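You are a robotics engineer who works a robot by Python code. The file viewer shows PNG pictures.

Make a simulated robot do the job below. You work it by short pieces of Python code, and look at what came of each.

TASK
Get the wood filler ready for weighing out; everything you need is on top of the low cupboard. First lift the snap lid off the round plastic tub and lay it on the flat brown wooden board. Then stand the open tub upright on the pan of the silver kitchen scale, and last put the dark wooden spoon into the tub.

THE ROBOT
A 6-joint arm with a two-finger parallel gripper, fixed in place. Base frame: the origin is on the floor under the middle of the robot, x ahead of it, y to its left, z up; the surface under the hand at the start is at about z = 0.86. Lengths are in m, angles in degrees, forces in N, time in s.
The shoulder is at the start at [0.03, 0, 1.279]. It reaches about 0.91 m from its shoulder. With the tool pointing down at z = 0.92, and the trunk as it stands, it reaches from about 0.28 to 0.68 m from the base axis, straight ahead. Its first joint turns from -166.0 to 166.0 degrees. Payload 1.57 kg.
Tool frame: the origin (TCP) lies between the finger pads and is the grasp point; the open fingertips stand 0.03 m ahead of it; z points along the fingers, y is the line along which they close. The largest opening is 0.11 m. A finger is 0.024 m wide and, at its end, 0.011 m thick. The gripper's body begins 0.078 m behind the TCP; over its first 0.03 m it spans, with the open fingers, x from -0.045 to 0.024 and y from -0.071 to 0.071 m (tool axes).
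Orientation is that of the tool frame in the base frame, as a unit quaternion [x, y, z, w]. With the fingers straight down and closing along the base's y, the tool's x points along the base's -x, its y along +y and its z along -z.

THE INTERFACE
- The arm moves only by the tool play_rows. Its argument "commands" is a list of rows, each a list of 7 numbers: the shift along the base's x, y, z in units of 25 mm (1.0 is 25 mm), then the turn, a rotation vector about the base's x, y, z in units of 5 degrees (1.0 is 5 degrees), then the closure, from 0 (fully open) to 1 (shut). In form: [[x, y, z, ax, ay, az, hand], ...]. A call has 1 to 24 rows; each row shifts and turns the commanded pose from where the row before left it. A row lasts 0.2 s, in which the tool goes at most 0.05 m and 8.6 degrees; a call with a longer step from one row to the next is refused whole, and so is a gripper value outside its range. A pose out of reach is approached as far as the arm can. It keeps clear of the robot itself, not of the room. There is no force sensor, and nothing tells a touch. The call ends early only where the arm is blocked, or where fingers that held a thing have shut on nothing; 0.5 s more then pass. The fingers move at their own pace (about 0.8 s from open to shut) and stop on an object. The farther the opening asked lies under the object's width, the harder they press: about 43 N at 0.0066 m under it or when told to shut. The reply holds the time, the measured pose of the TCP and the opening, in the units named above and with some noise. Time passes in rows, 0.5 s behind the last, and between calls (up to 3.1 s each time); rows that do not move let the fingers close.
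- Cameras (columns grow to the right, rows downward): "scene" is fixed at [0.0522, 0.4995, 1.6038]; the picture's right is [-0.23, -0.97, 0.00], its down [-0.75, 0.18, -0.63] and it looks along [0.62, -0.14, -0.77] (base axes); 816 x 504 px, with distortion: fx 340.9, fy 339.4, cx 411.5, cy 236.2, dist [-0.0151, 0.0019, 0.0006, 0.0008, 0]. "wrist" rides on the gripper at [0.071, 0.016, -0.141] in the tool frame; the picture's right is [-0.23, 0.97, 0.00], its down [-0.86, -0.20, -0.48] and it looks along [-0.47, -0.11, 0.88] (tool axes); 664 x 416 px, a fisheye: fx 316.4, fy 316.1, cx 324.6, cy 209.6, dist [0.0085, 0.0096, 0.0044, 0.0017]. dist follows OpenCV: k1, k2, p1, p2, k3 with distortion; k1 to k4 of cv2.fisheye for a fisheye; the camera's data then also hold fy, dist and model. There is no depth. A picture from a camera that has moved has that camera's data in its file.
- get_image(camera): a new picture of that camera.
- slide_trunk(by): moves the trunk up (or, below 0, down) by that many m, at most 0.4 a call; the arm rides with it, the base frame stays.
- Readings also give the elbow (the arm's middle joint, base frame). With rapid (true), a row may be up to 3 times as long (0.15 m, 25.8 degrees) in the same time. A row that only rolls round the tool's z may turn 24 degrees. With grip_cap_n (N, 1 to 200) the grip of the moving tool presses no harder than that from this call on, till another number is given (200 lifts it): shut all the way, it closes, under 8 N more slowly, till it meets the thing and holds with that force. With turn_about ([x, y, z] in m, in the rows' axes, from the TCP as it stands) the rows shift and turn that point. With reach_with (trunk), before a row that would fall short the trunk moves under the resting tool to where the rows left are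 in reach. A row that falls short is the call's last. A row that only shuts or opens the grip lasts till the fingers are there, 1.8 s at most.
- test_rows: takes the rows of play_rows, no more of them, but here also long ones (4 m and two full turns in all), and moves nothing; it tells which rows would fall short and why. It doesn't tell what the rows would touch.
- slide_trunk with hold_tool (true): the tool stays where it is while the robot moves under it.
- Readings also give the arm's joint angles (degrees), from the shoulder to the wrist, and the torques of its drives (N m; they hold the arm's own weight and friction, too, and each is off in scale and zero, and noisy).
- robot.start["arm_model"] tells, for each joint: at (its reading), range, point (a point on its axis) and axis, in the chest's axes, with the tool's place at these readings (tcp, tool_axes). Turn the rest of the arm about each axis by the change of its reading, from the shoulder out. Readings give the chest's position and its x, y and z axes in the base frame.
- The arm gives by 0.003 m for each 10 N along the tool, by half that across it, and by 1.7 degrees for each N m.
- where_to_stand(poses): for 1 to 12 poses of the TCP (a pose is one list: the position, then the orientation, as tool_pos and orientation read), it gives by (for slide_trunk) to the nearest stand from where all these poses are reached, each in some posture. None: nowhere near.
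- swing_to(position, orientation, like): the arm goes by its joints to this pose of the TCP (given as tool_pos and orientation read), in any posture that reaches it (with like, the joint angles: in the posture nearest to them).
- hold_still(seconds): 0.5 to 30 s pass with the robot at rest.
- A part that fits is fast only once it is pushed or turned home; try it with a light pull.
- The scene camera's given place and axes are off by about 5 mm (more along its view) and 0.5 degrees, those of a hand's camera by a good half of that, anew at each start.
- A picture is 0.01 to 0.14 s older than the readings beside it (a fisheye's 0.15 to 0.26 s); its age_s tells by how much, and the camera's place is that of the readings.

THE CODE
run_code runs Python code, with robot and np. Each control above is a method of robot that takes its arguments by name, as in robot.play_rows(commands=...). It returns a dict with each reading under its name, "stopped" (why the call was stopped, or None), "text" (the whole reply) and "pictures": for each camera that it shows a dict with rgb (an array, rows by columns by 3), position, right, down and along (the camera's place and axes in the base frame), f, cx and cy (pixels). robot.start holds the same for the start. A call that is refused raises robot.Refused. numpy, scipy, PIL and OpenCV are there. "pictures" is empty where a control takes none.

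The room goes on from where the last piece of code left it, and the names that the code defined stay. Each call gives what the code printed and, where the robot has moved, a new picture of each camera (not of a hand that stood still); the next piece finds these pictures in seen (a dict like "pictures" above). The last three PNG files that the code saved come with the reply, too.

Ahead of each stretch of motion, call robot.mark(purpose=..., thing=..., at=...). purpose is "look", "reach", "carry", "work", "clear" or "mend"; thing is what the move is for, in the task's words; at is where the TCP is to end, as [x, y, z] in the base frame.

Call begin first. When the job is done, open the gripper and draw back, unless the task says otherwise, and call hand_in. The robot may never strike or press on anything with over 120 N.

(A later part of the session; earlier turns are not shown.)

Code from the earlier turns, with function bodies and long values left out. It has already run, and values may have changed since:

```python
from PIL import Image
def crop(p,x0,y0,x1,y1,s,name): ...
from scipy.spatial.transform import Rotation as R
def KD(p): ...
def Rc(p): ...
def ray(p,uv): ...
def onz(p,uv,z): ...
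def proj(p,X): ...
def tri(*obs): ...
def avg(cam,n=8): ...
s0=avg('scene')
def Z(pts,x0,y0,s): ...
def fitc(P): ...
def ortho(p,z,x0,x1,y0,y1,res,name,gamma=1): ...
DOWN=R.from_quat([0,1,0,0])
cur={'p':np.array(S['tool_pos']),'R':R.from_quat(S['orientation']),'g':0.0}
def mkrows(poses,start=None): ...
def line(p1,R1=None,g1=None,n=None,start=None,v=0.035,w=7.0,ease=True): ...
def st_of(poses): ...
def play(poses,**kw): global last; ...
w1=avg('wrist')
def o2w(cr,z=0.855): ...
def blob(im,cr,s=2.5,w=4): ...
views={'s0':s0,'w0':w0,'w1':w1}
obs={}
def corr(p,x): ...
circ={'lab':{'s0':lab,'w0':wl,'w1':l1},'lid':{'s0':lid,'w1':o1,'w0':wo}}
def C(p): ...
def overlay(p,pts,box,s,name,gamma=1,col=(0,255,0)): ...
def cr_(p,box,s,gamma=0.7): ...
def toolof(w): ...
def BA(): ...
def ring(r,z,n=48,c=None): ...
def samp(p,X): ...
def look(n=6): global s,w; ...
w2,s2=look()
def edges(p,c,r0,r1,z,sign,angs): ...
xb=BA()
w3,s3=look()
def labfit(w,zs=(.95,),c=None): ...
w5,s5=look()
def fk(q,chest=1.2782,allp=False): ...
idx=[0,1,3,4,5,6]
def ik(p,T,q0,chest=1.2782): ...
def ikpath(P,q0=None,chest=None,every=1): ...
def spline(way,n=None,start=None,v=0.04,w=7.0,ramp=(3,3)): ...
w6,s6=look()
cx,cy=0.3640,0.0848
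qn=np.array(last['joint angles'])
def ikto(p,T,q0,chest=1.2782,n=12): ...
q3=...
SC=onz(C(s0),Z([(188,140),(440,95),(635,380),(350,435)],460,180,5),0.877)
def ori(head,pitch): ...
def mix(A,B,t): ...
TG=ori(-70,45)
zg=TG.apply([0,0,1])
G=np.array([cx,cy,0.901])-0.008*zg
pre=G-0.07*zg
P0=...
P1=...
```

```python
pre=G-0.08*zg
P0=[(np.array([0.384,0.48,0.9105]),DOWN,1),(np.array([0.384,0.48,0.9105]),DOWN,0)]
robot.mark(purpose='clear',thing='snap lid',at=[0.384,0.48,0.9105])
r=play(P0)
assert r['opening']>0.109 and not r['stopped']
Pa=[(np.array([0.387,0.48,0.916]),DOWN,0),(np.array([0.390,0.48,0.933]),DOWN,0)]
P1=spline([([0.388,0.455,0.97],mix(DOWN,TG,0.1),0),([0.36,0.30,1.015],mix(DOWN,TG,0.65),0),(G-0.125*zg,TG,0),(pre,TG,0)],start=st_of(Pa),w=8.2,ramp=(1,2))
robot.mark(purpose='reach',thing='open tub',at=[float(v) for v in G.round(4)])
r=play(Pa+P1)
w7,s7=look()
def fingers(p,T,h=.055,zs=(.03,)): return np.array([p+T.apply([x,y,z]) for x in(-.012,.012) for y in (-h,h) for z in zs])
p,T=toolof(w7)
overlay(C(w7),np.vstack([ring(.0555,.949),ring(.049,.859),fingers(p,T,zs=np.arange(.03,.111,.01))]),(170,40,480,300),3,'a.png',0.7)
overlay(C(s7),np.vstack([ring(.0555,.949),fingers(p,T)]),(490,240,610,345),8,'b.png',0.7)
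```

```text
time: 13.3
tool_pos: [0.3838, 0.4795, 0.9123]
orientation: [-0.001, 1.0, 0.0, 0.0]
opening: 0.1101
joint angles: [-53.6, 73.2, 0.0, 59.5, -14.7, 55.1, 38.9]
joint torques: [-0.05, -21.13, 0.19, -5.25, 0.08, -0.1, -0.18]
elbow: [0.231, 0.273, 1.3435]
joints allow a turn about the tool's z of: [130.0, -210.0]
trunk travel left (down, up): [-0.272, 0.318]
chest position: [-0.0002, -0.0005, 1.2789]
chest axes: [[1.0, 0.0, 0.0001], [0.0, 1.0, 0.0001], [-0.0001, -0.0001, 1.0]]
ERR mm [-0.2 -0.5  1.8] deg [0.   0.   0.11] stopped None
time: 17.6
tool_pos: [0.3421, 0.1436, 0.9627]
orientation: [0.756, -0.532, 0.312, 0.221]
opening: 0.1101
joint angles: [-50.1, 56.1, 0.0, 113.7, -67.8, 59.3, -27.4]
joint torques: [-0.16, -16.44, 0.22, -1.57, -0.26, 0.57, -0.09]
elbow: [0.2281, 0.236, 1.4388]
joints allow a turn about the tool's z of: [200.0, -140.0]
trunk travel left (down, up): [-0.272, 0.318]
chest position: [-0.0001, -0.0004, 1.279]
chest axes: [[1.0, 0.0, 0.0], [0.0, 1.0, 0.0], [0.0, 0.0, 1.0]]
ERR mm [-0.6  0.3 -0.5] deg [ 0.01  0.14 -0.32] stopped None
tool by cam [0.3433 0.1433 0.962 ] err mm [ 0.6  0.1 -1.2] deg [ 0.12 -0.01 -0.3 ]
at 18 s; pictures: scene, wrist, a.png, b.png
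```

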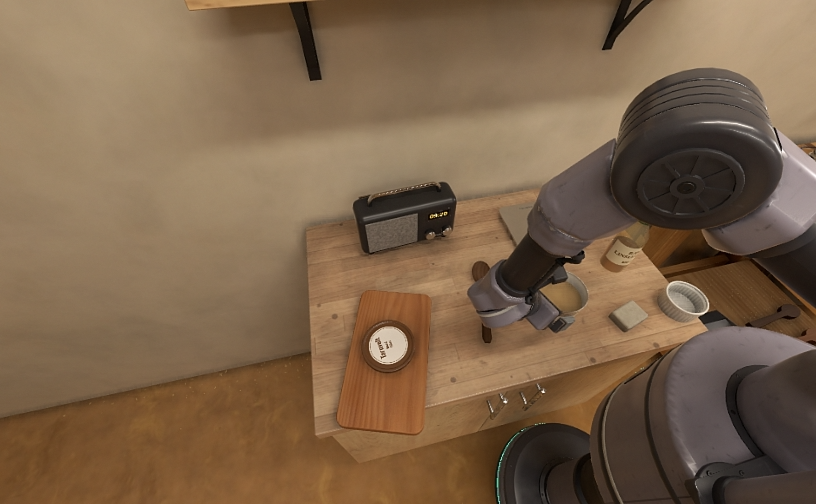

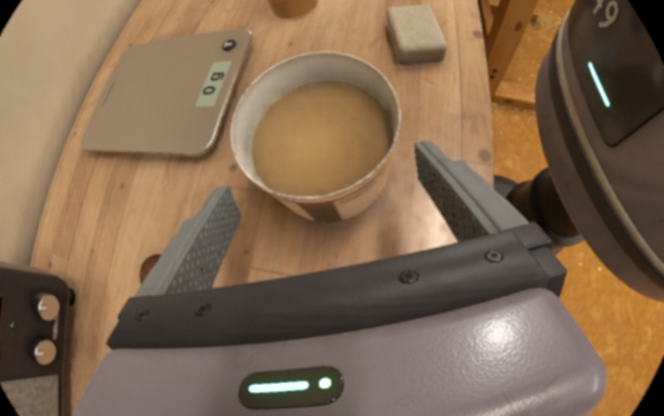

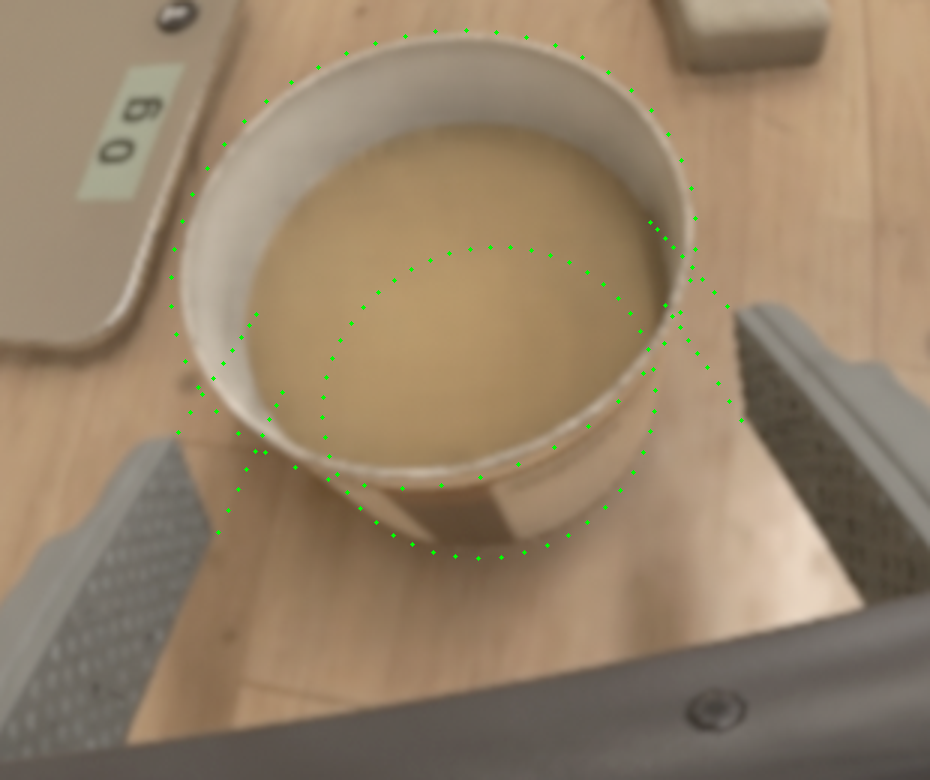

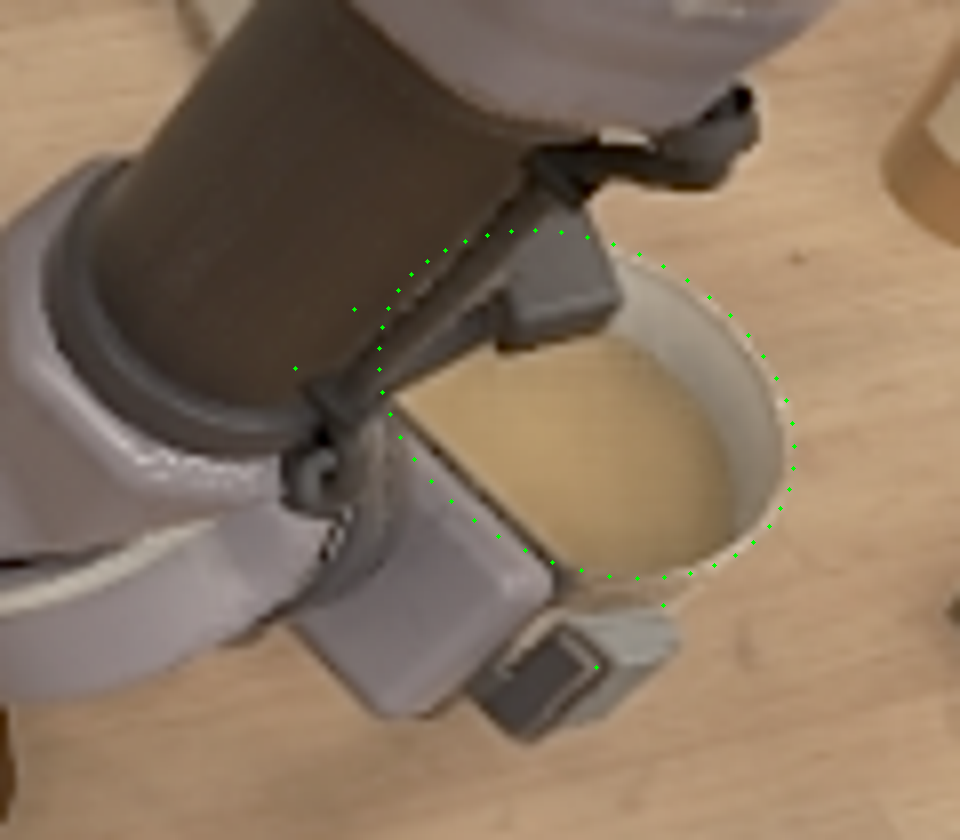

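```python
rim7=Z([(465,32),(350,55),(250,121),(195,205),(180,285),(195,365),(245,425),(330,470),(420,479),(520,455),(600,411),(665,335),(694,230),(668,138),(600,70),(530,39)],170,40,3)
p,T=toolof(w7);pf,Tf=fk(last['joint angles'],1.279);print(p,pf)
for z in (.947,.949,.951):
    c,r_,e=fitc(onz(C(w7),rim7,z));print(z,c,r_,T.inv().apply(np.r_[c,0.901]-p),np.abs(e).max())
fill=Z([(480,123),(380,143),(290,212),(248,320),(262,410),(580,150),(645,220)],170,40,3)
for z in (.915,.92,.925): print(z,fitc(onz(C(w7),fill,z))[:2])
views['w7']=w7
obs['but']['w7']=Z([(177,16)],170,40,3)[0];obs['0']['w7']=Z([(117,151)],170,40,3)[0];obs['g']['w7']=Z([(142,108)],170,40,3)[0]
obs['A']['w7']=Z([(189,382)],170,40,3)[0]
circ['rim']={'w7':rim7,'s0':np.vstack([Z([(262,205),(232,265),(222,320),(897,490),(878,565),(830,622),(770,660),(680,680),(560,672),(420,612),(300,510)],520,260,13),Z([(665,266),(730,315),(777,378)],490,240,8)])}
xo=xb.copy();xb=BA()
for z in (.949,.951):
    c,r_,e=fitc(onz(C(w7),rim7,z));print(z,c,r_,T.inv().apply(np.r_[c,0.901]-p),np.abs(e).max())
Image.fromarray(np.hstack([ortho(C(v),0.878,0.44,0.72,-0.11,0.13,0.0005,None) for v in (s0,w7)])).save('a.png')
```

```text
[0.3433 0.1433 0.962 ] [0.3427 0.143  0.9628]
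0.947 [0.364  0.0831] 0.055 [0.002  0.0009 0.0882] 0.0004
0.949 [0.3633 0.0843] 0.0543 [0.0011 0.0011 0.0872] 0.0004
0.951 [0.3627 0.0855] 0.0537 [0.0001 0.0013 0.0862] 0.0004
0.915 (array([0.3649, 0.0825]), np.float64(0.0512))
0.92 (array([0.3635, 0.085 ]), np.float64(0.0499))
0.925 (array([0.3621, 0.0876]), np.float64(0.0485))
cost 30.616105235141312 266
[-0.0014 -0.0058  0.0068  0.0098  0.0021  0.0034] [0.0021 0.0027 0.0022 0.0026 0.0025 0.0019]
[ 0.002  -0.0003 -0.0003 -0.0014 -0.0043  0.0079] [0.0004 0.0006 0.0012 0.0018 0.0018 0.0012]
table 0.859316232078463 0.0015674440662786328
A [0.4595 0.0908 0.8593] [0.0009 0.0006 0.0016]
B [0.6023 0.1237 0.8593] [0.0012 0.001  0.0016]
C [0.5578 0.3236 0.8593] [0.0012 0.0012 0.0016]
D [ 0.7155 -0.1039  0.8593] [0.0013 0.001  0.0016]
E [ 0.6348 -0.1442  0.8593] [0.0012 0.001  0.0016]
F [ 0.2253 -0.1043  0.8593] [0.0007 0.0008 0.0016]
H [ 0.4251 -0.0718  0.8593] [0.0009 0.0007 0.0016]
but [ 0.5032 -0.0523  0.878 ] [0.0009 0.0007 0.0015]
0 [0.505  0.0131 0.8783] [0.0009 0.0007 0.0015]
g [ 0.5017 -0.006   0.8783] [0.0009 0.0007 0.0015]
wood [0.3629 0.0871 0.9509] [0.0008 0.0005 0.002 ]
hend [0.3177 0.2635 0.8637] [0.0008 0.0008 0.0021]
lab [0.3642 0.0843 0.951  0.042 ] [0.0006 0.0003 0.0014 0.0002]
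lid [0.3644 0.0844 0.9501 0.0585] [0.0008 0.0005 0.0021 0.0005]
rim [0.3645 0.083  0.9472 0.0555] [0.0014 0.0019 0.003  0.0007]
finger [-0.0006  0.0009 -0.0013] [0.0003 0.0004 0.001 ] [ 1.   1.4  0.3 -0.5 -0.  -2.3  0.6  0.9  0.2  0.3 -1.4 -0.2 -0.1  1.2
  0.4 -0.6 -0.  -0.6  1.2 -0. ]
0.949 [0.3635 0.0843] 0.0548 [0.0011 0.0009 0.0873] 0.0004
0.951 [0.3629 0.0855] 0.0541 [0.0002 0.0011 0.0863] 0.0004
at 18 s; pictures: a.png
```

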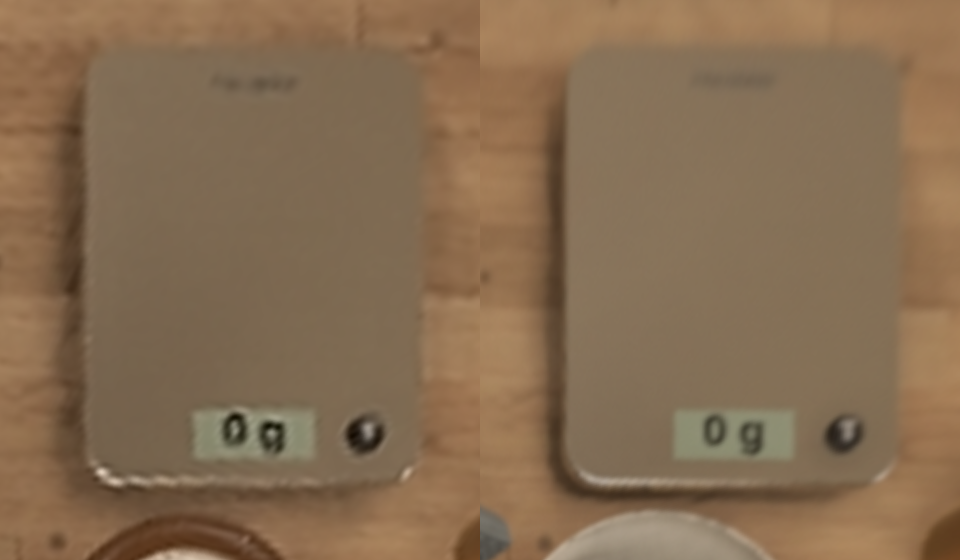

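```python
yg=TG.apply([0,1,0]);G2=G+0.0009*yg
P=[(G2-d*zg,TG,0) for d in (.07,.052,.034,.018,.007,0)]
robot.mark(purpose='reach',thing='open tub',at=[float(v) for v in G2.round(4)])
r=play(P+[(G2,TG,1)],grip_cap_n=30)
w8,s8=look()
p,T=toolof(w8)
overlay(C(w8),np.vstack([ring(.0548,.949)]),(140,30,500,310),3,'a.png',0.7)
overlay(C(s8),np.vstack([ring(.0555,.949),fingers(p,T)]),(490,240,610,345),8,'b.png',0.7)
```

```text
time: 20.4
tool_pos: [0.3617, 0.0906, 0.908]
orientation: [0.758, -0.53, 0.313, 0.218]
opening: 0.1048
joint angles: [-42.6, 64.2, 0.0, 114.3, -80.2, 53.1, -15.9]
joint torques: [-0.02, -16.21, 0.63, -1.43, -0.31, 0.66, 0.09]
elbow: [0.2718, 0.2179, 1.3964]
joints allow a turn about the tool's z of: [190.0, -150.0]
trunk travel left (down, up): [-0.272, 0.318]
chest position: [-0.0001, -0.0004, 1.279]
chest axes: [[1.0, 0.0, 0.0], [0.0, 1.0, 0.0], [0.0, 0.0, 1.0]]
ERR mm [0.5 0.8 1.3] deg [ 0.19 -0.01  0.11] stopped None
tool by cam [0.3609 0.0891 0.907 ] err mm [-0.3 -0.7  0.3] deg [ 0.11 -0.08  0.15]
at 20 s; pictures: scene, wrist, a.png, b.png
```

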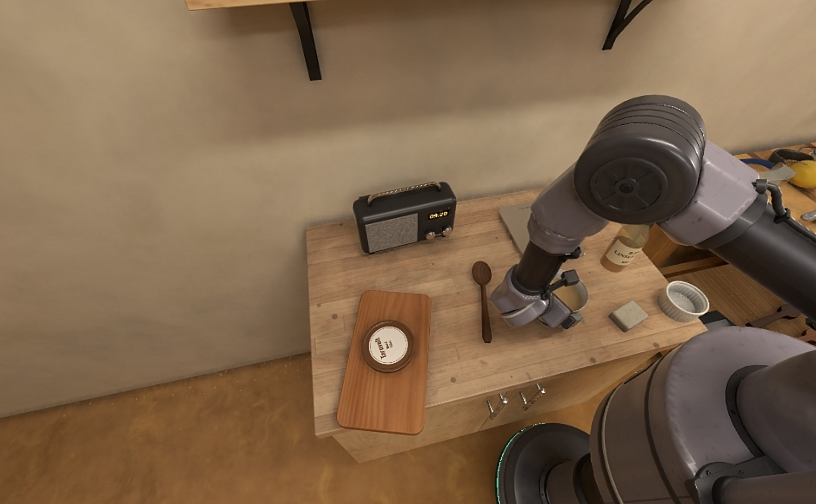

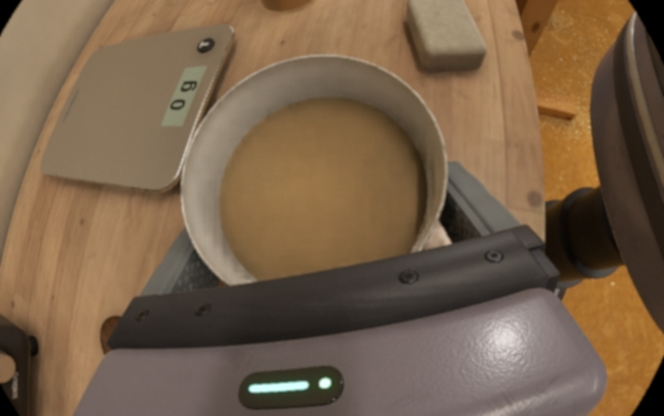

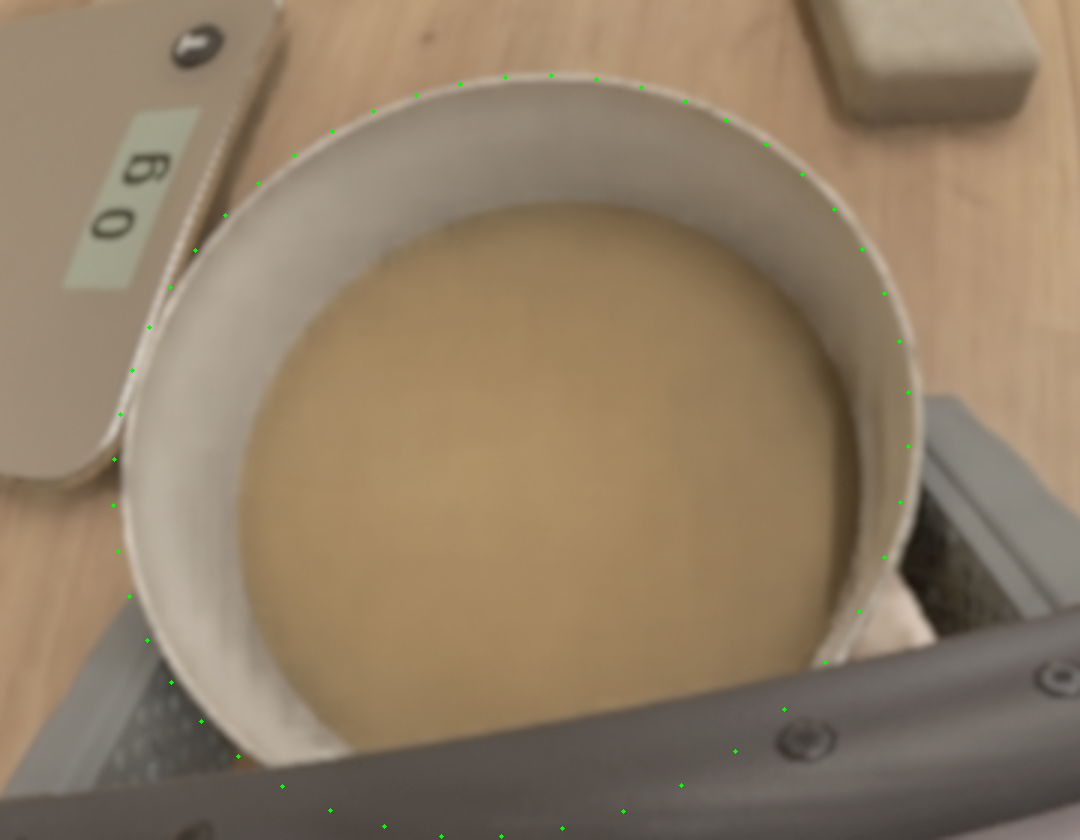

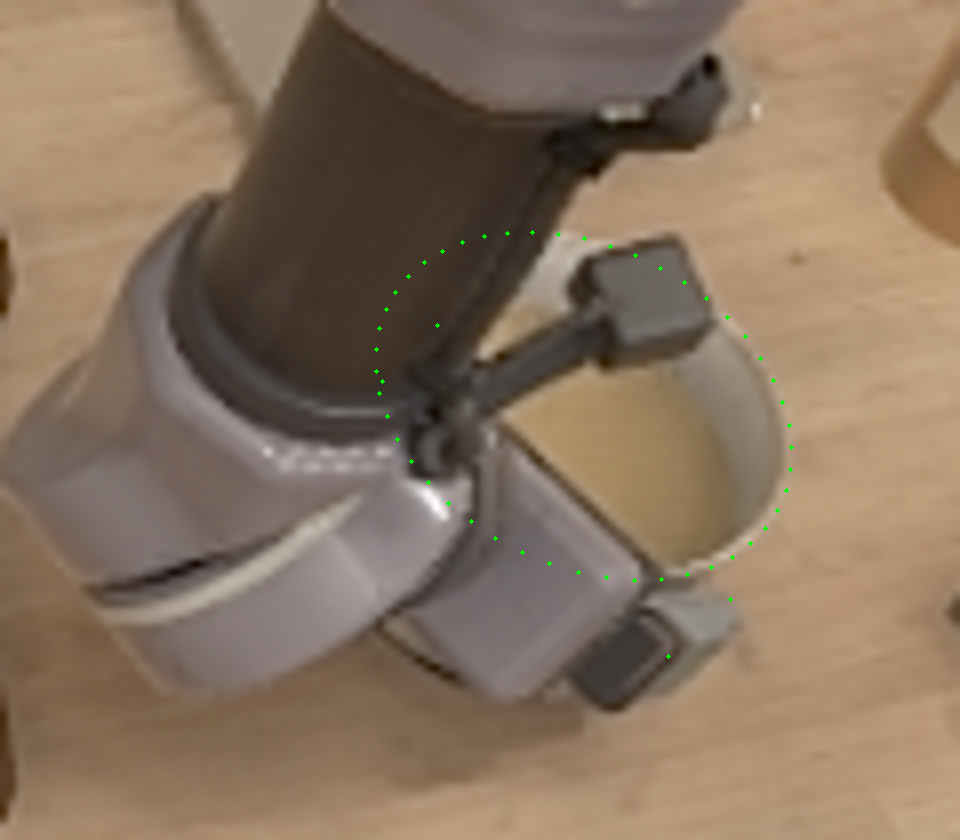

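```python
TS=ori(-48,45);zs_=TS.apply([0,0,1]);tc=np.array([0.603,0.003])
GS=np.r_[tc,0.901+0.019]-0.008*zs_
up=np.array([0,0,1.])
P=spline([(G2+0.03*up,TG,1),(G2+(GS-G2)*0.12+0.058*up,mix(TG,TS,.12),1),(G2+(GS-G2)*0.55+0.062*up,mix(TG,TS,.55),1),(G2+(GS-G2)*0.96+0.03*up,mix(TG,TS,.96),1),(GS+0.005*up,TS,1)],v=0.028,ramp=(4,4))
ikpath(P,every=3)
robot.mark(purpose='carry',thing='open tub',at=[float(v) for v in GS.round(4)])
r=play(P)
w9,s9=look()
p,T=toolof(w9)
overlay(C(w9),np.vstack([ring(.0548,.949+.024,c=tc)]),(140,30,500,310),3,'a.png',0.7)
overlay(C(s9),np.vstack([ring(.0555,.949+.024,c=tc),ring(.049,.8785+.005,c=tc)]),(480,160,610,275),8,'b.png',0.7)
```

```text
0 [0.361 0.09  0.912] 1.0 [-43.  64. 115. -80.  53. -17.] 0.0
3 [0.372 0.086 0.956] 1.0 [-41.  56. 118. -80.  55. -22.] 0.0
6 [0.443 0.061 0.976] 1.0 [-33.  54. 115. -89.  55. -30.] 0.0
9 [0.518 0.035 0.977] 1.0 [-24.  56. 108. -97.  52. -37.] 0.0
12 [0.586 0.012 0.958] 1.0 [ -18.   61.   98. -102.   47.  -43.] 0.0
15 [0.599 0.007 0.931] 1.0 [ -17.   66.   94. -105.   46.  -42.] 0.0
time: 24.1
tool_pos: [0.5991, 0.0067, 0.9304]
orientation: [0.844, -0.376, 0.349, 0.159]
opening: 0.1048
joint angles: [-16.6, 65.9, 0.0, 93.2, -104.5, 46.5, -42.8]
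joint torques: [-0.48, -25.75, 0.35, -6.54, -0.85, 1.68, -0.19]
elbow: [0.3451, 0.0938, 1.3862]
joints allow a turn about the tool's z of: [210.0, -130.0]
trunk travel left (down, up): [-0.272, 0.318]
chest position: [0.0011, 0.0004, 1.2782]
chest axes: [[1.0, 0.0, -0.0007], [0.0, 1.0, -0.0001], [0.0007, 0.0001, 1.0]]
ERR mm [-0.1 -0.5 -0.3] deg [-0.29  0.2  -0.17] stopped None
tool by cam [0.6004 0.0079 0.9299] err mm [ 1.2  0.7 -0.8] deg [-0.11  0.19 -0.18]
at 24 s; pictures: scene, wrist, a.png, b.png
```

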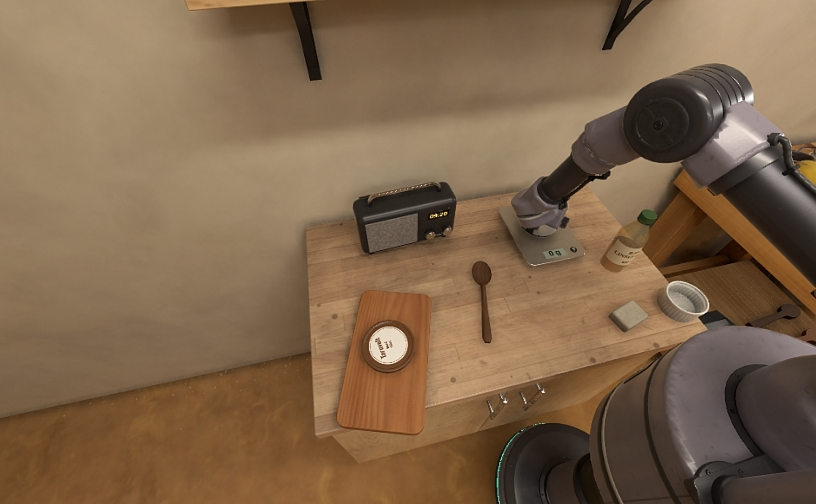

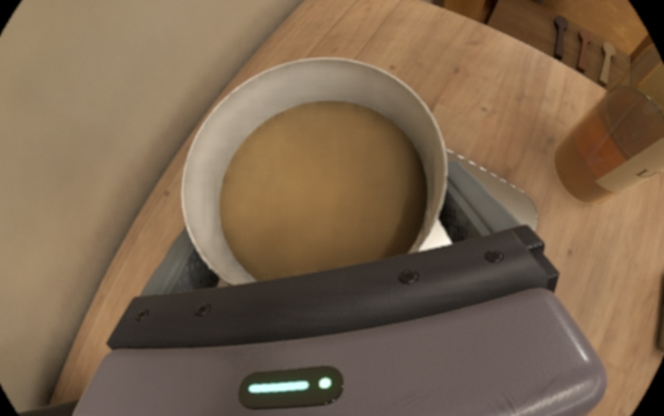

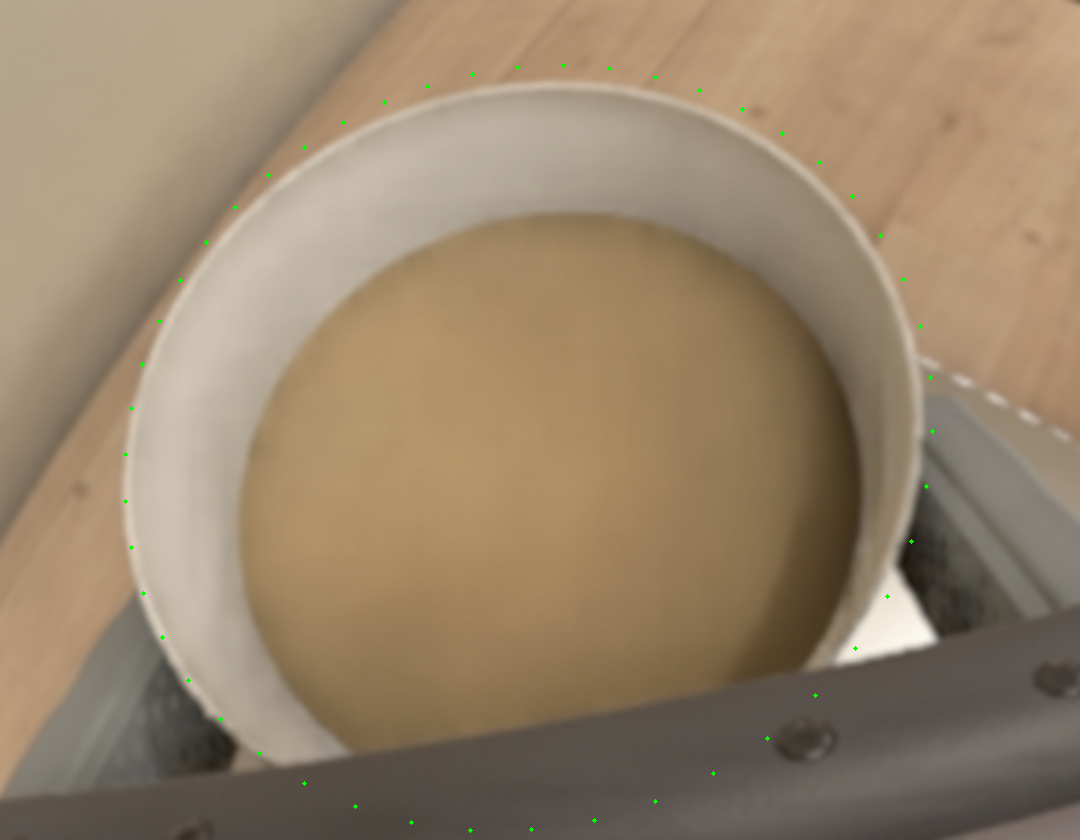

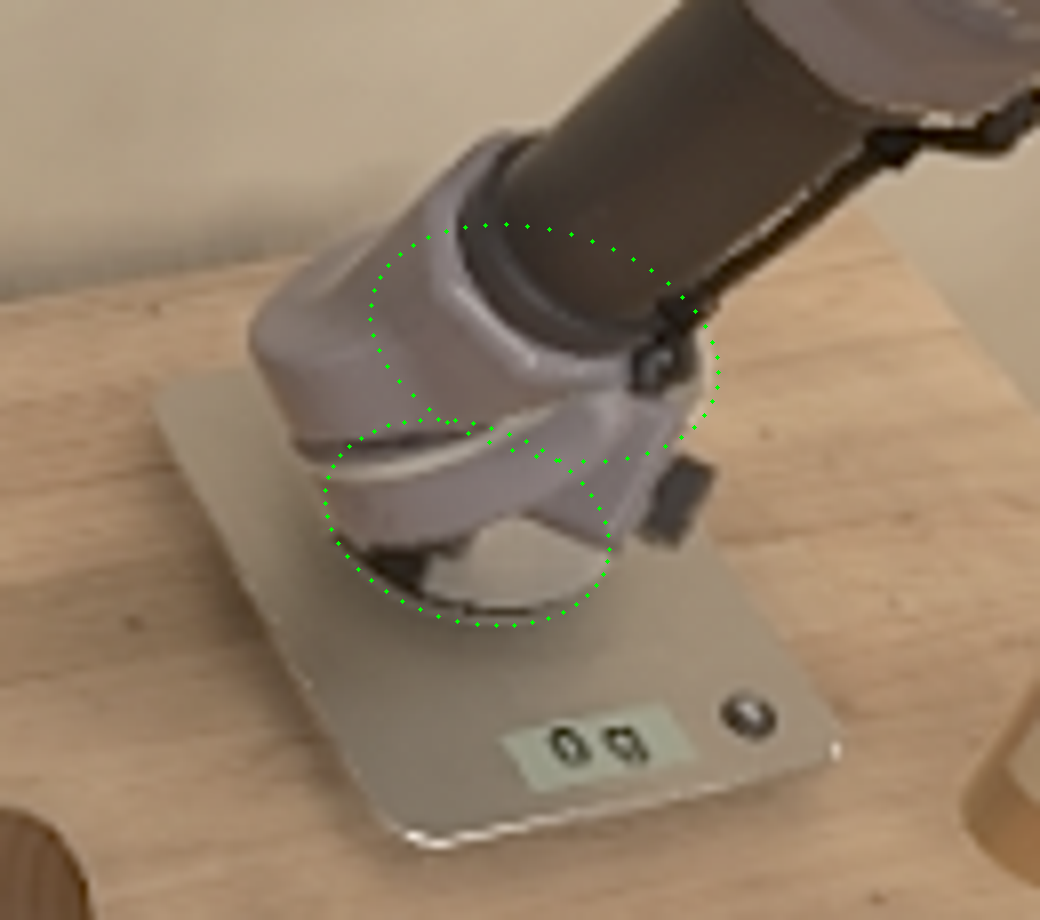

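```python
robot.mark(purpose='carry',thing='open tub',at=[float(v) for v in GS.round(4)])
r=play([(GS+0.0022*up,TS,1),(GS+0.0002*up,TS,1)])
w10,s10=look()
overlay(C(s10),[],(480,160,610,275),6,'b.png',0.7)
rows=[np.hstack([ortho(C(v),z,0.30,0.54,0.17,0.29,0.0005,None) for v in (s0,w1,w2,w3,w6)]) for z in (0.864,0.874)]
im=np.vstack(rows)
for k in range(0,im.shape[1],40): im[::4,k]=(0,255,0)
for k in range(0,im.shape[0],40): im[k,::4]=(0,255,0)
Image.fromarray(im).save('a.png')
```

```text
time: 24.5
tool_pos: [0.5986, 0.0056, 0.9263]
orientation: [0.842, -0.376, 0.351, 0.159]
opening: 0.1048
joint angles: [-16.7, 66.5, 0.0, 93.0, -105.3, 46.8, -42.0]
joint torques: [-0.45, -22.56, 0.16, -5.54, -0.49, 1.04, -0.24]
elbow: [0.3461, 0.095, 1.3834]
joints allow a turn about the tool's z of: [210.0, -130.0]
trunk travel left (down, up): [-0.272, 0.318]
chest position: [0.0007, 0.0003, 1.2783]
chest axes: [[1.0, 0.0, -0.0003], [0.0, 1.0, 0.0], [0.0003, 0.0, 1.0]]
ERR mm [-0.6 -1.6  0.4] deg [-0.41 -0.08 -0.22] stopped None
tool by cam [0.5995 0.0071 0.9274] err mm [ 0.3 -0.1  1.5] deg [-0.44 -0.08 -0.33]
at 25 s; pictures: scene, wrist, b.png, a.png
```

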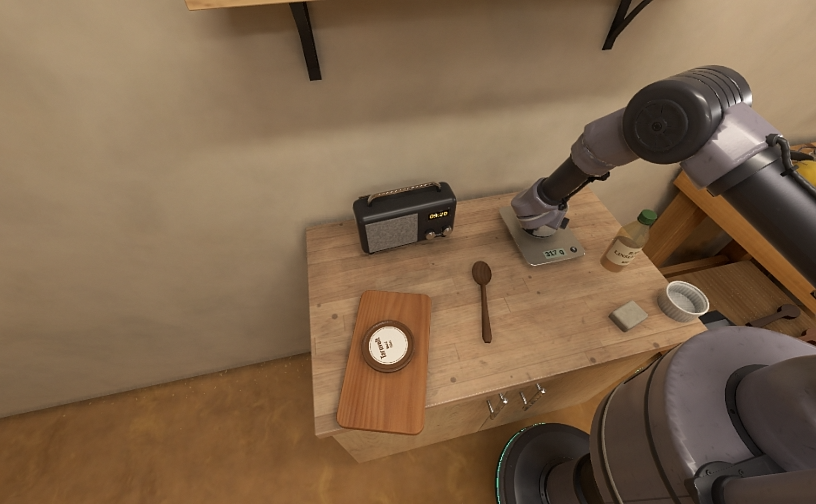

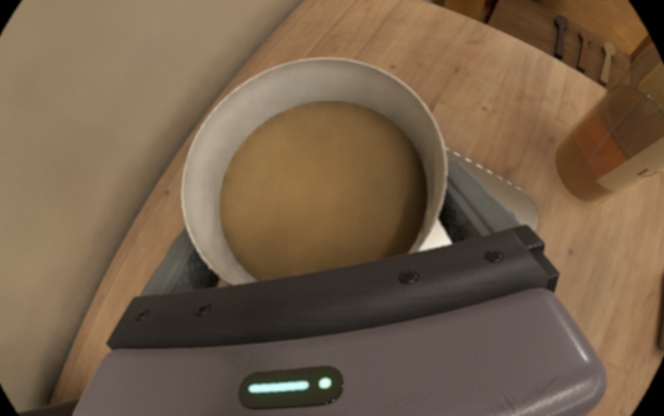

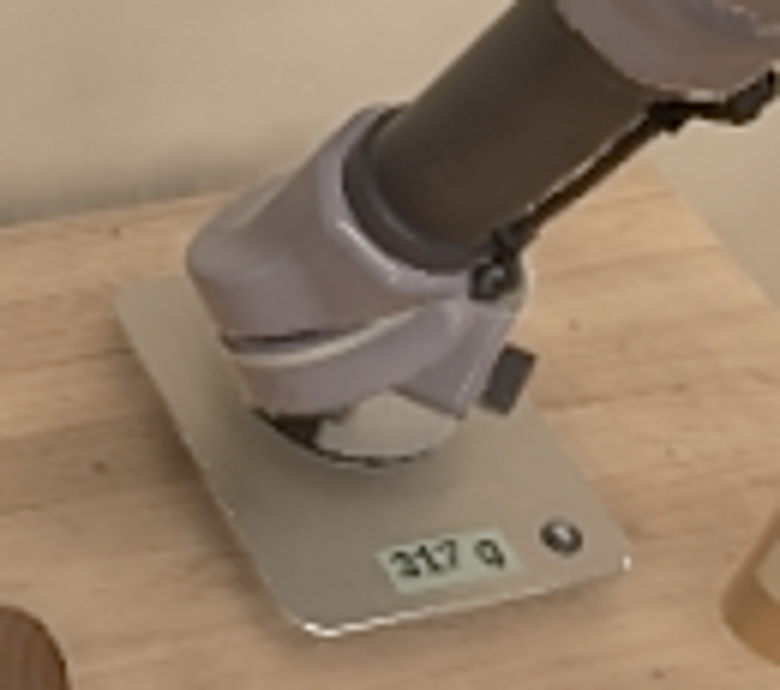

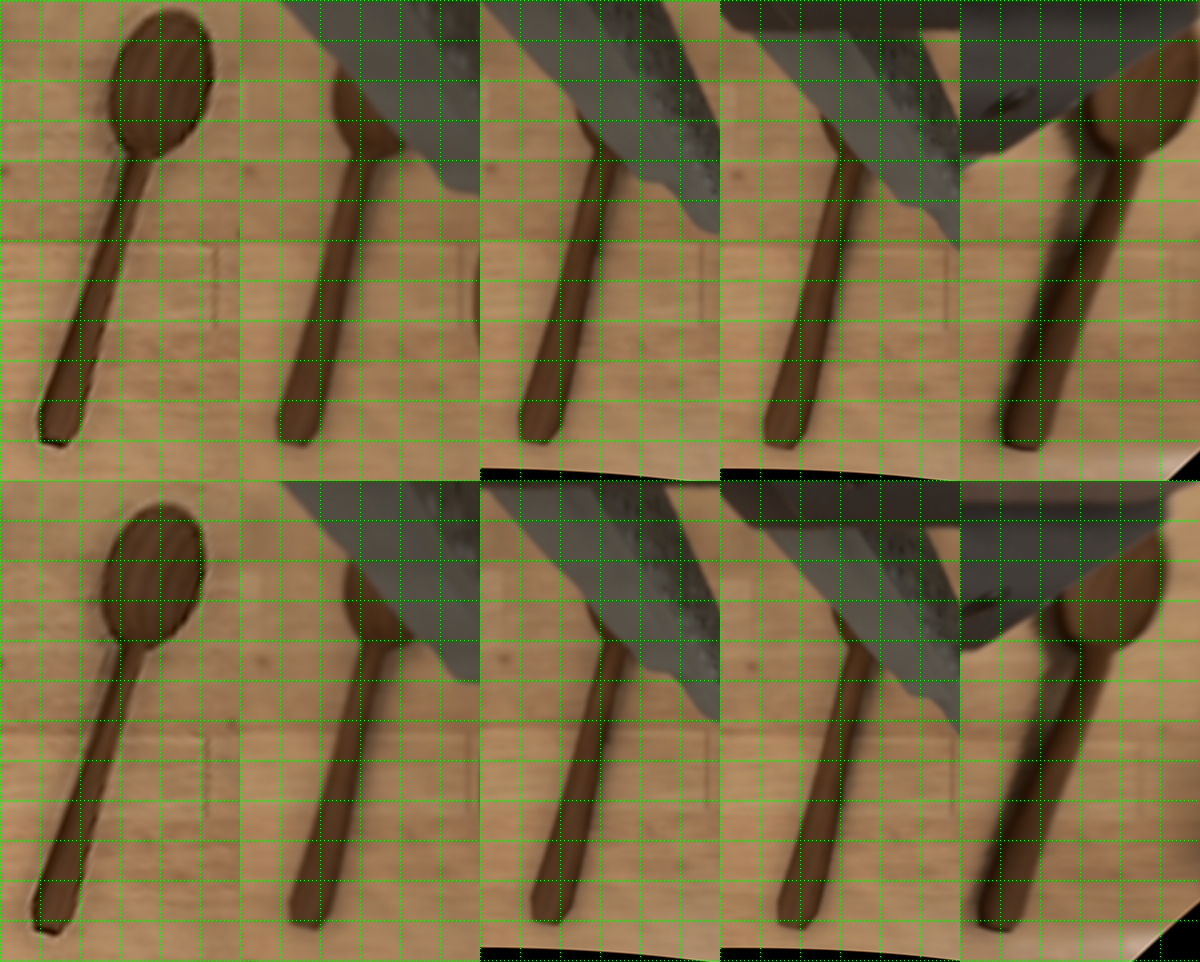

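```python
rows=[np.hstack([ortho(C(v),z,0.28,0.33,0.38,0.62,0.0002,None) for v in (a,)]) for a,z in ((s6,.879),(w6,.876),(w6,.879),(w6,.882),(s6,.879))]
im=np.vstack(rows)
for k in range(0,im.shape[1],50): im[::4,k]=(0,255,0)
Image.fromarray(im).save('a.png')
for a,nm,z in ((s6,'s',.879),(w6,'w',.876),(w6,'w',.879),(w6,'w',.882)):
    out=[]
    for x in (.30,.31,.32):
        e=[]
        for y0,y1,sg in ((.39,.425,1),(.565,.60,-1)):
            ys=np.arange(y0,y1,.0001);c=samp(C(a),np.c_[np.full(len(ys),x),ys,np.full(len(ys),z)]);v=c[:,0]/c[:,1]
            from scipy.ndimage import gaussian_filter1d as gf
            e.append(ys[(sg*gf(v,8,order=1)).argmax()])
        out.append(e)
    o=np.mean(out,0);print(nm,z,o,o[1]-o[0])
Sc=C(s0)
for uv in [(314,80),(607,49),(306,0),(630,0),(188,10)]:
    d=ray(Sc,uv)[0];print(uv,[Sc['position']+d*(x-Sc['position'][0])/d[0] for x in (0.76,0.56)])
print('wall',onz(Sc,[(480,198),(560,184)],0.859))
print('neck',tri((Sc,proj(Sc,[.54-(648-480)*.0005,.29-132*.0005,.874])),(C(w6),proj(C(w6),[.54-(652-480)*.0005,.29-(1096-960)*.0005,.874])),(C(w1),proj(C(w1),[.54-(645-480)*.0005,.29-(377-240)*.0005,.874]))))
```

```text
s 0.879 [0.4056 0.5851] 0.17949999999999938
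w 0.876 [0.4003 0.583 ] 0.1827666666666658
w 0.879 [0.402  0.5816] 0.1796333333333327
w 0.882 [0.4037 0.5802] 0.17649999999999982
(314, 80) [array([0.76  , 0.532 , 1.2835]), array([0.56  , 0.5225, 1.3747])]
(607, 49) [array([ 0.76  , -0.1268,  1.2834]), array([0.56  , 0.0522, 1.3746])]
(306, 0) [array([0.76  , 0.5164, 1.4199]), array([0.56  , 0.5114, 1.472 ])]
(630, 0) [array([ 0.76  , -0.1338,  1.3799]), array([0.56  , 0.0472, 1.4435])]
(188, 10) [array([0.76  , 0.7051, 1.4195]), array([0.56  , 0.646 , 1.4718])]
wall [[ 0.7654  0.1107  0.859 ]
 [ 0.7672 -0.1671  0.859 ]]
neck (array([0.4561, 0.2222, 0.8735]), [0.0016, 0.002, 0.0016])
at 25 s; pictures: a.png
```

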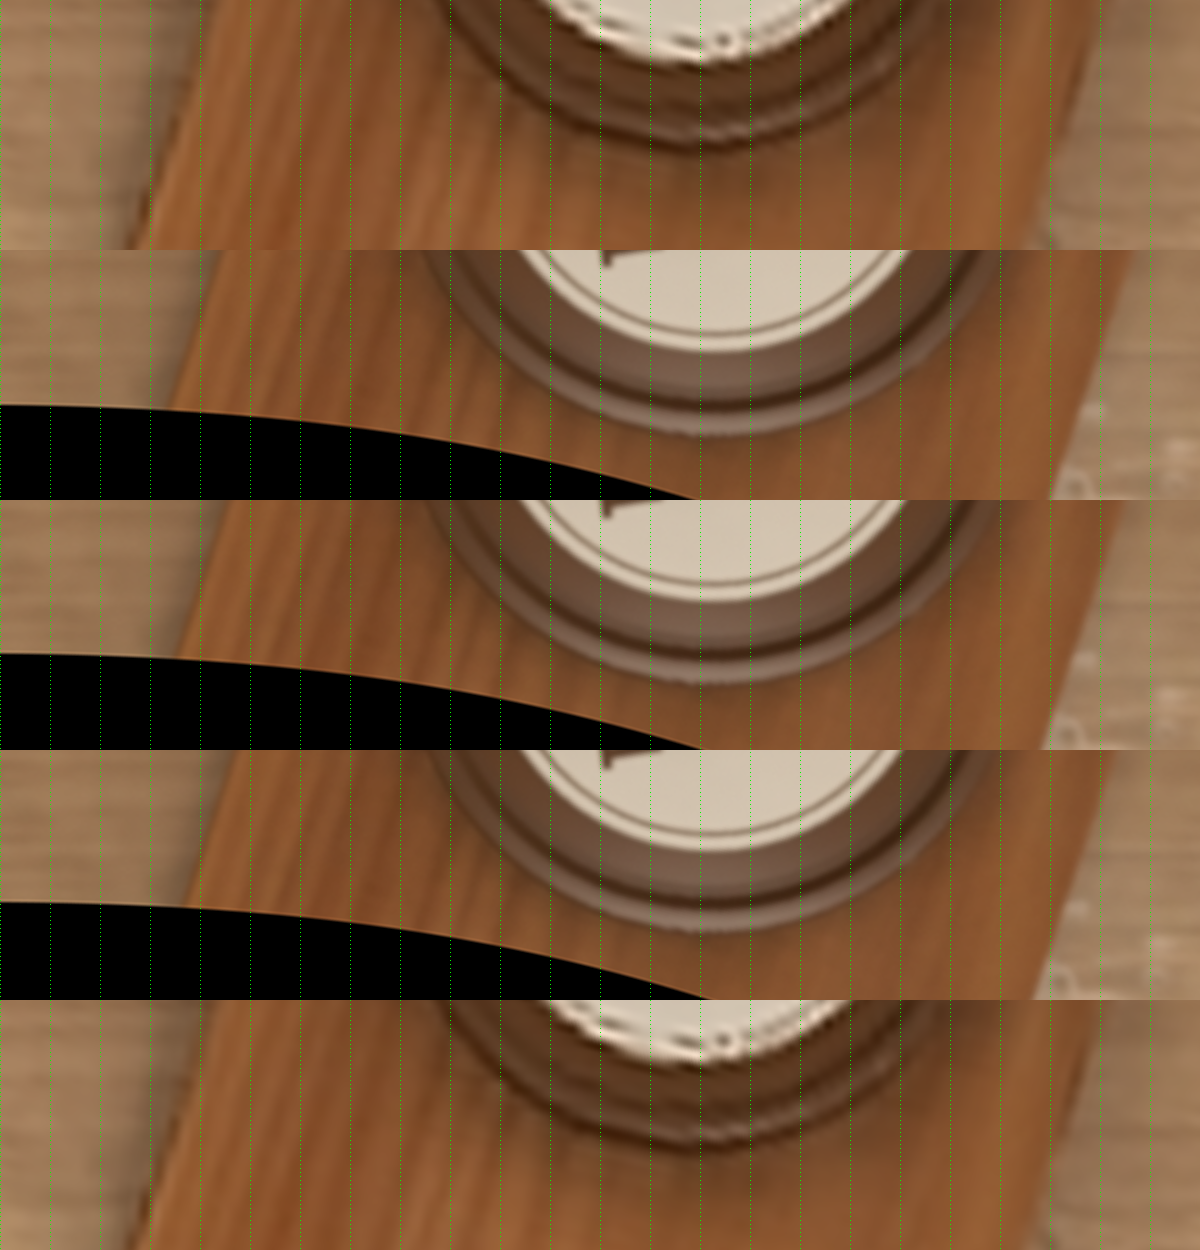

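```python
hd=-15.8;TP=ori(hd,60);eh=np.array([np.cos(np.radians(hd)),np.sin(np.radians(hd)),0])
GP=np.array([0.3583,0.2515,0.8938])
robot.mark(purpose='clear',thing='open tub',at=[float(v) for v in (GS-0.09*zs_).round(4)])
r=play([(cur['p'],TS,0)])
assert r['opening']>0.109 and not r['stopped']
Pa=[(GS-d*zs_,TS,0) for d in (.008,.025,.05,.08)]
P1=spline([(GS-0.115*zs_,TS,0),([0.44,0.175,1.01],mix(TS,TP,.55),0.4),(GP+[0.004,-0.003,0.06],TP,0.55),(GP+0.028*up,TP,0.55)],start=st_of(Pa),ramp=(0,3),v=0.038)
ikpath(Pa+P1,every=2)
t=robot.test_rows(commands=mkrows(Pa+P1))['text'];print(t);assert 'every row is in reach' in t
robot.mark(purpose='reach',thing='dark wooden spoon',at=[float(v) for v in GP.round(4)])
r=play(Pa+P1)
w11,s11=look()
p,T=toolof(w11)
overlay(C(w11),np.vstack([fingers(GP,TP,h=.025),fingers(GP,TP,h=.009),[[0.318,0.263,0.864],[0.4561,0.223,0.873],[0.528,0.205,0.874]]]),(200,0,460,290),3,'a.png',0.7)
overlay(C(s11),np.vstack([ring(.055,.968,c=tc),ring(.049,.8785,c=tc)]),(480,160,610,275),8,'b.png',0.7)
```

```text
time: 25.3
tool_pos: [0.5981, 0.0073, 0.9266]
orientation: [0.842, -0.377, 0.352, 0.156]
opening: 0.1101
joint angles: [-16.5, 66.6, 0.0, 93.0, -105.8, 46.4, -41.1]
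joint torques: [0.17, -20.31, 0.32, -3.96, -0.21, 0.49, -0.15]
elbow: [0.3435, 0.0942, 1.3842]
joints allow a turn about the tool's z of: [210.0, -130.0]
trunk travel left (down, up): [-0.272, 0.318]
chest position: [0.0008, -0.0, 1.2785]
chest axes: [[1.0, 0.0, 0.0], [0.0, 1.0, 0.0], [0.0, 0.0, 1.0]]
ERR mm [-1.1  0.1  0.7] deg [-0.12 -0.32 -0.18] stopped None
0 [0.595 0.011 0.931] 0 [ -17.   65.   94. -105.   47.  -41.] 0.0
2 [0.576 0.033 0.961] 0 [ -21.   60.  100. -102.   48.  -42.] 0.0
4 [0.545 0.068 1.007] 0.0 [-26.  52. 106. -96.  50. -45.] 0.0
6 [0.495 0.12  1.009] 0.2 [-33.  47. 115. -97.  45. -41.] 0.0
8 [0.443 0.172 1.01 ] 0.39 [-41.  44. 121. -97.  41. -38.] 0.0
10 [0.393 0.22  0.992] 0.48 [-49.  44. 124. -99.  37. -32.] 0.0
12 [0.361 0.249 0.949] 0.55 [ -53.   50.  124. -110.   33.  -20.] 0.0
14 [0.358 0.252 0.922] 0.55 [ -53.   55.  122. -114.   34.  -14.] 0.0
every row is in reach
time: 28.8
tool_pos: [0.3588, 0.2502, 0.9217]
orientation: [0.957, -0.133, 0.257, 0.036]
opening: 0.0494
joint angles: [-53.2, 54.9, 0.0, 122.2, -114.6, 33.8, -14.4]
joint torques: [-0.42, -16.25, 0.35, -1.87, -0.12, 0.56, -0.07]
elbow: [0.211, 0.2413, 1.4473]
joints allow a turn about the tool's z of: [180.0, -160.0]
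trunk travel left (down, up): [-0.272, 0.318]
chest position: [0.0008, -0.0, 1.2785]
chest axes: [[1.0, 0.0, 0.0], [0.0, 1.0, 0.0], [0.0, 0.0, 1.0]]
ERR mm [ 0.5 -1.3 -0.1] deg [-0.05 -0.06 -0.03] stopped None
tool by cam [0.3582 0.2503 0.9209] err mm [-0.1 -1.2 -0.9] deg [-0.02 -0.02 -0.04]
at 29 s; pictures: scene, wrist, a.png, b.png
```

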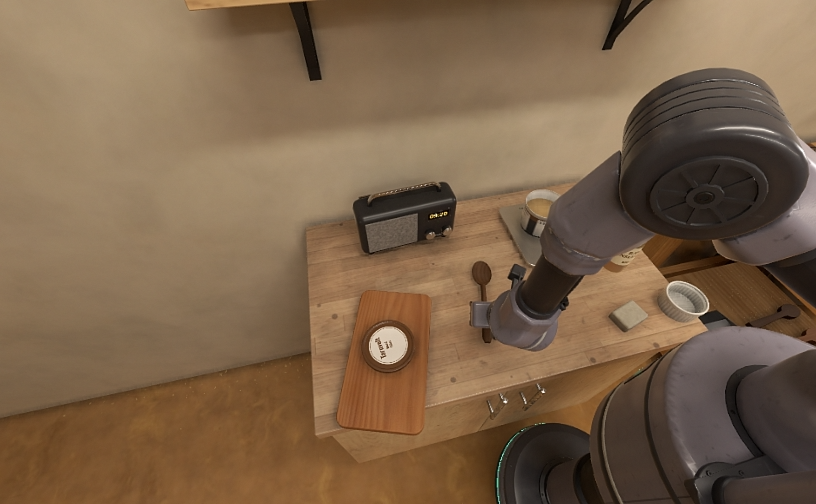

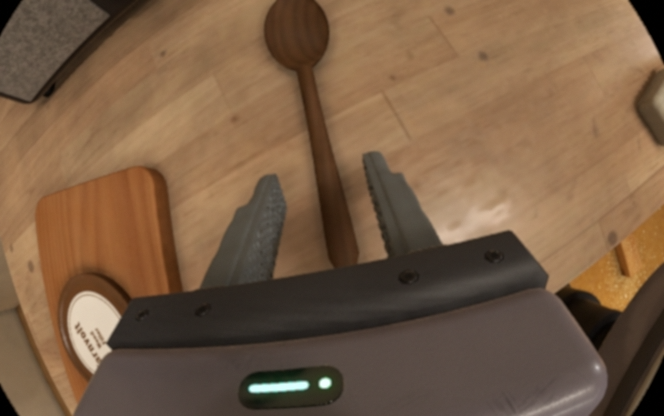

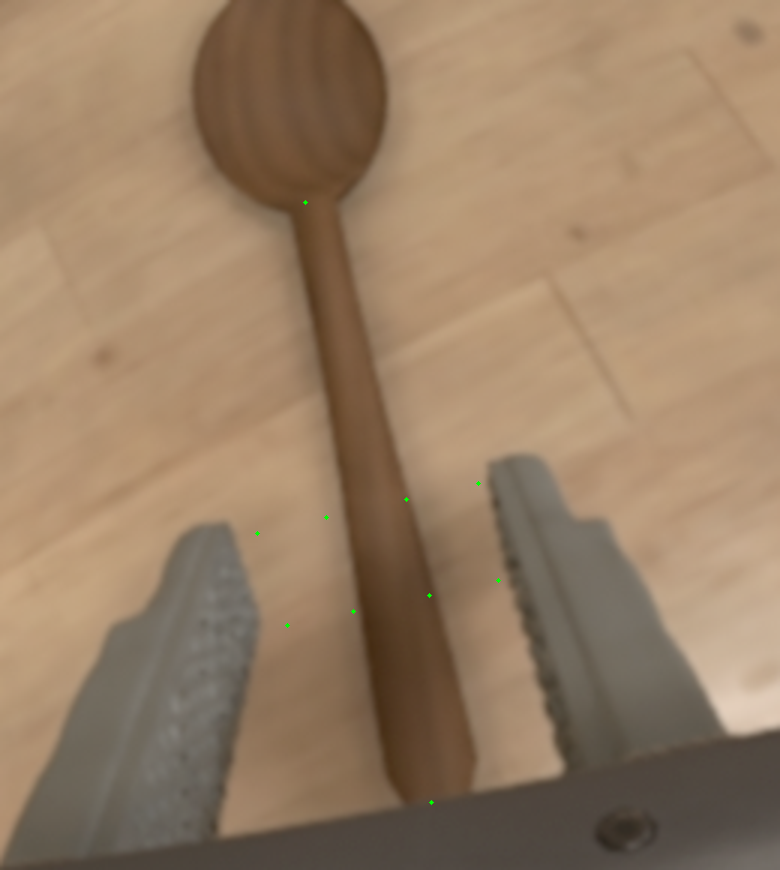

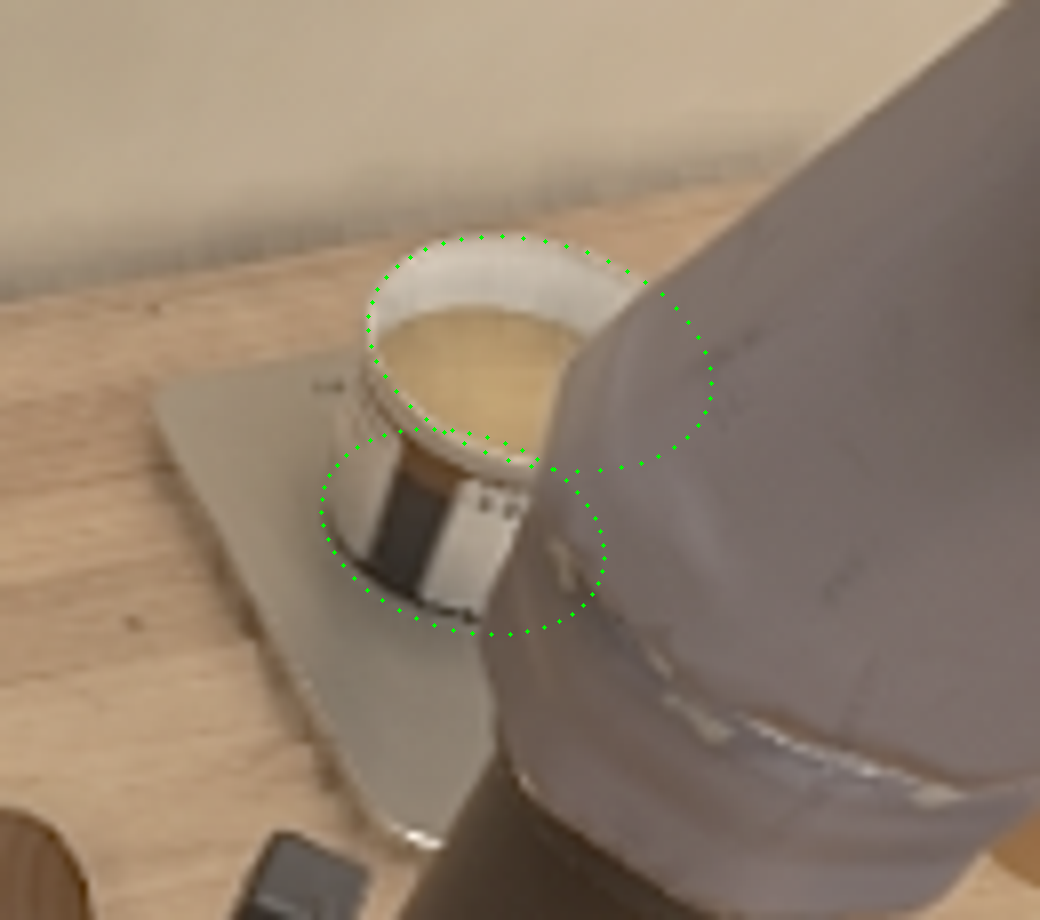

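```python
GP=GP+[0,-0.0005,0.0004]
robot.mark(purpose='reach',thing='dark wooden spoon',at=[float(v) for v in GP.round(4)])
r=play([(GP+d*up,TP,g) for d,g in ((.02,.6),(.009,.65),(.003,.68),(0,.68))]+[(GP,TP,1)],grip_cap_n=22)
w12,s12=look()
print(fk(last['joint angles'],last['chest position'][2])[0])
overlay(C(w12),[],(200,0,460,290),3,'a.png',0.7)
```

```text
time: 31.3
tool_pos: [0.3581, 0.2501, 0.8939]
orientation: [0.956, -0.133, 0.257, 0.038]
opening: 0.0166
joint angles: [-53.3, 59.7, 0.0, 119.8, -118.5, 34.7, -10.3]
joint torques: [-0.08, -15.97, 0.09, -1.48, 0.02, 0.5, -0.12]
elbow: [0.2169, 0.2502, 1.4192]
joints allow a turn about the tool's z of: [180.0, -160.0]
trunk travel left (down, up): [-0.272, 0.318]
chest position: [0.0008, -0.0, 1.2785]
chest axes: [[1.0, 0.0, 0.0], [0.0, 1.0, 0.0], [0.0, 0.0, 1.0]]
ERR mm [-0.2 -0.9 -0.3] deg [-0.27 -0.06 -0.11] stopped None
tool by cam [0.3598 0.2497 0.8933] err mm [ 1.5 -1.3 -0.9] deg [-0.21 -0.07 -0.19]
[0.3586 0.2497 0.8934]
at 31 s; pictures: scene, wrist, a.png
```

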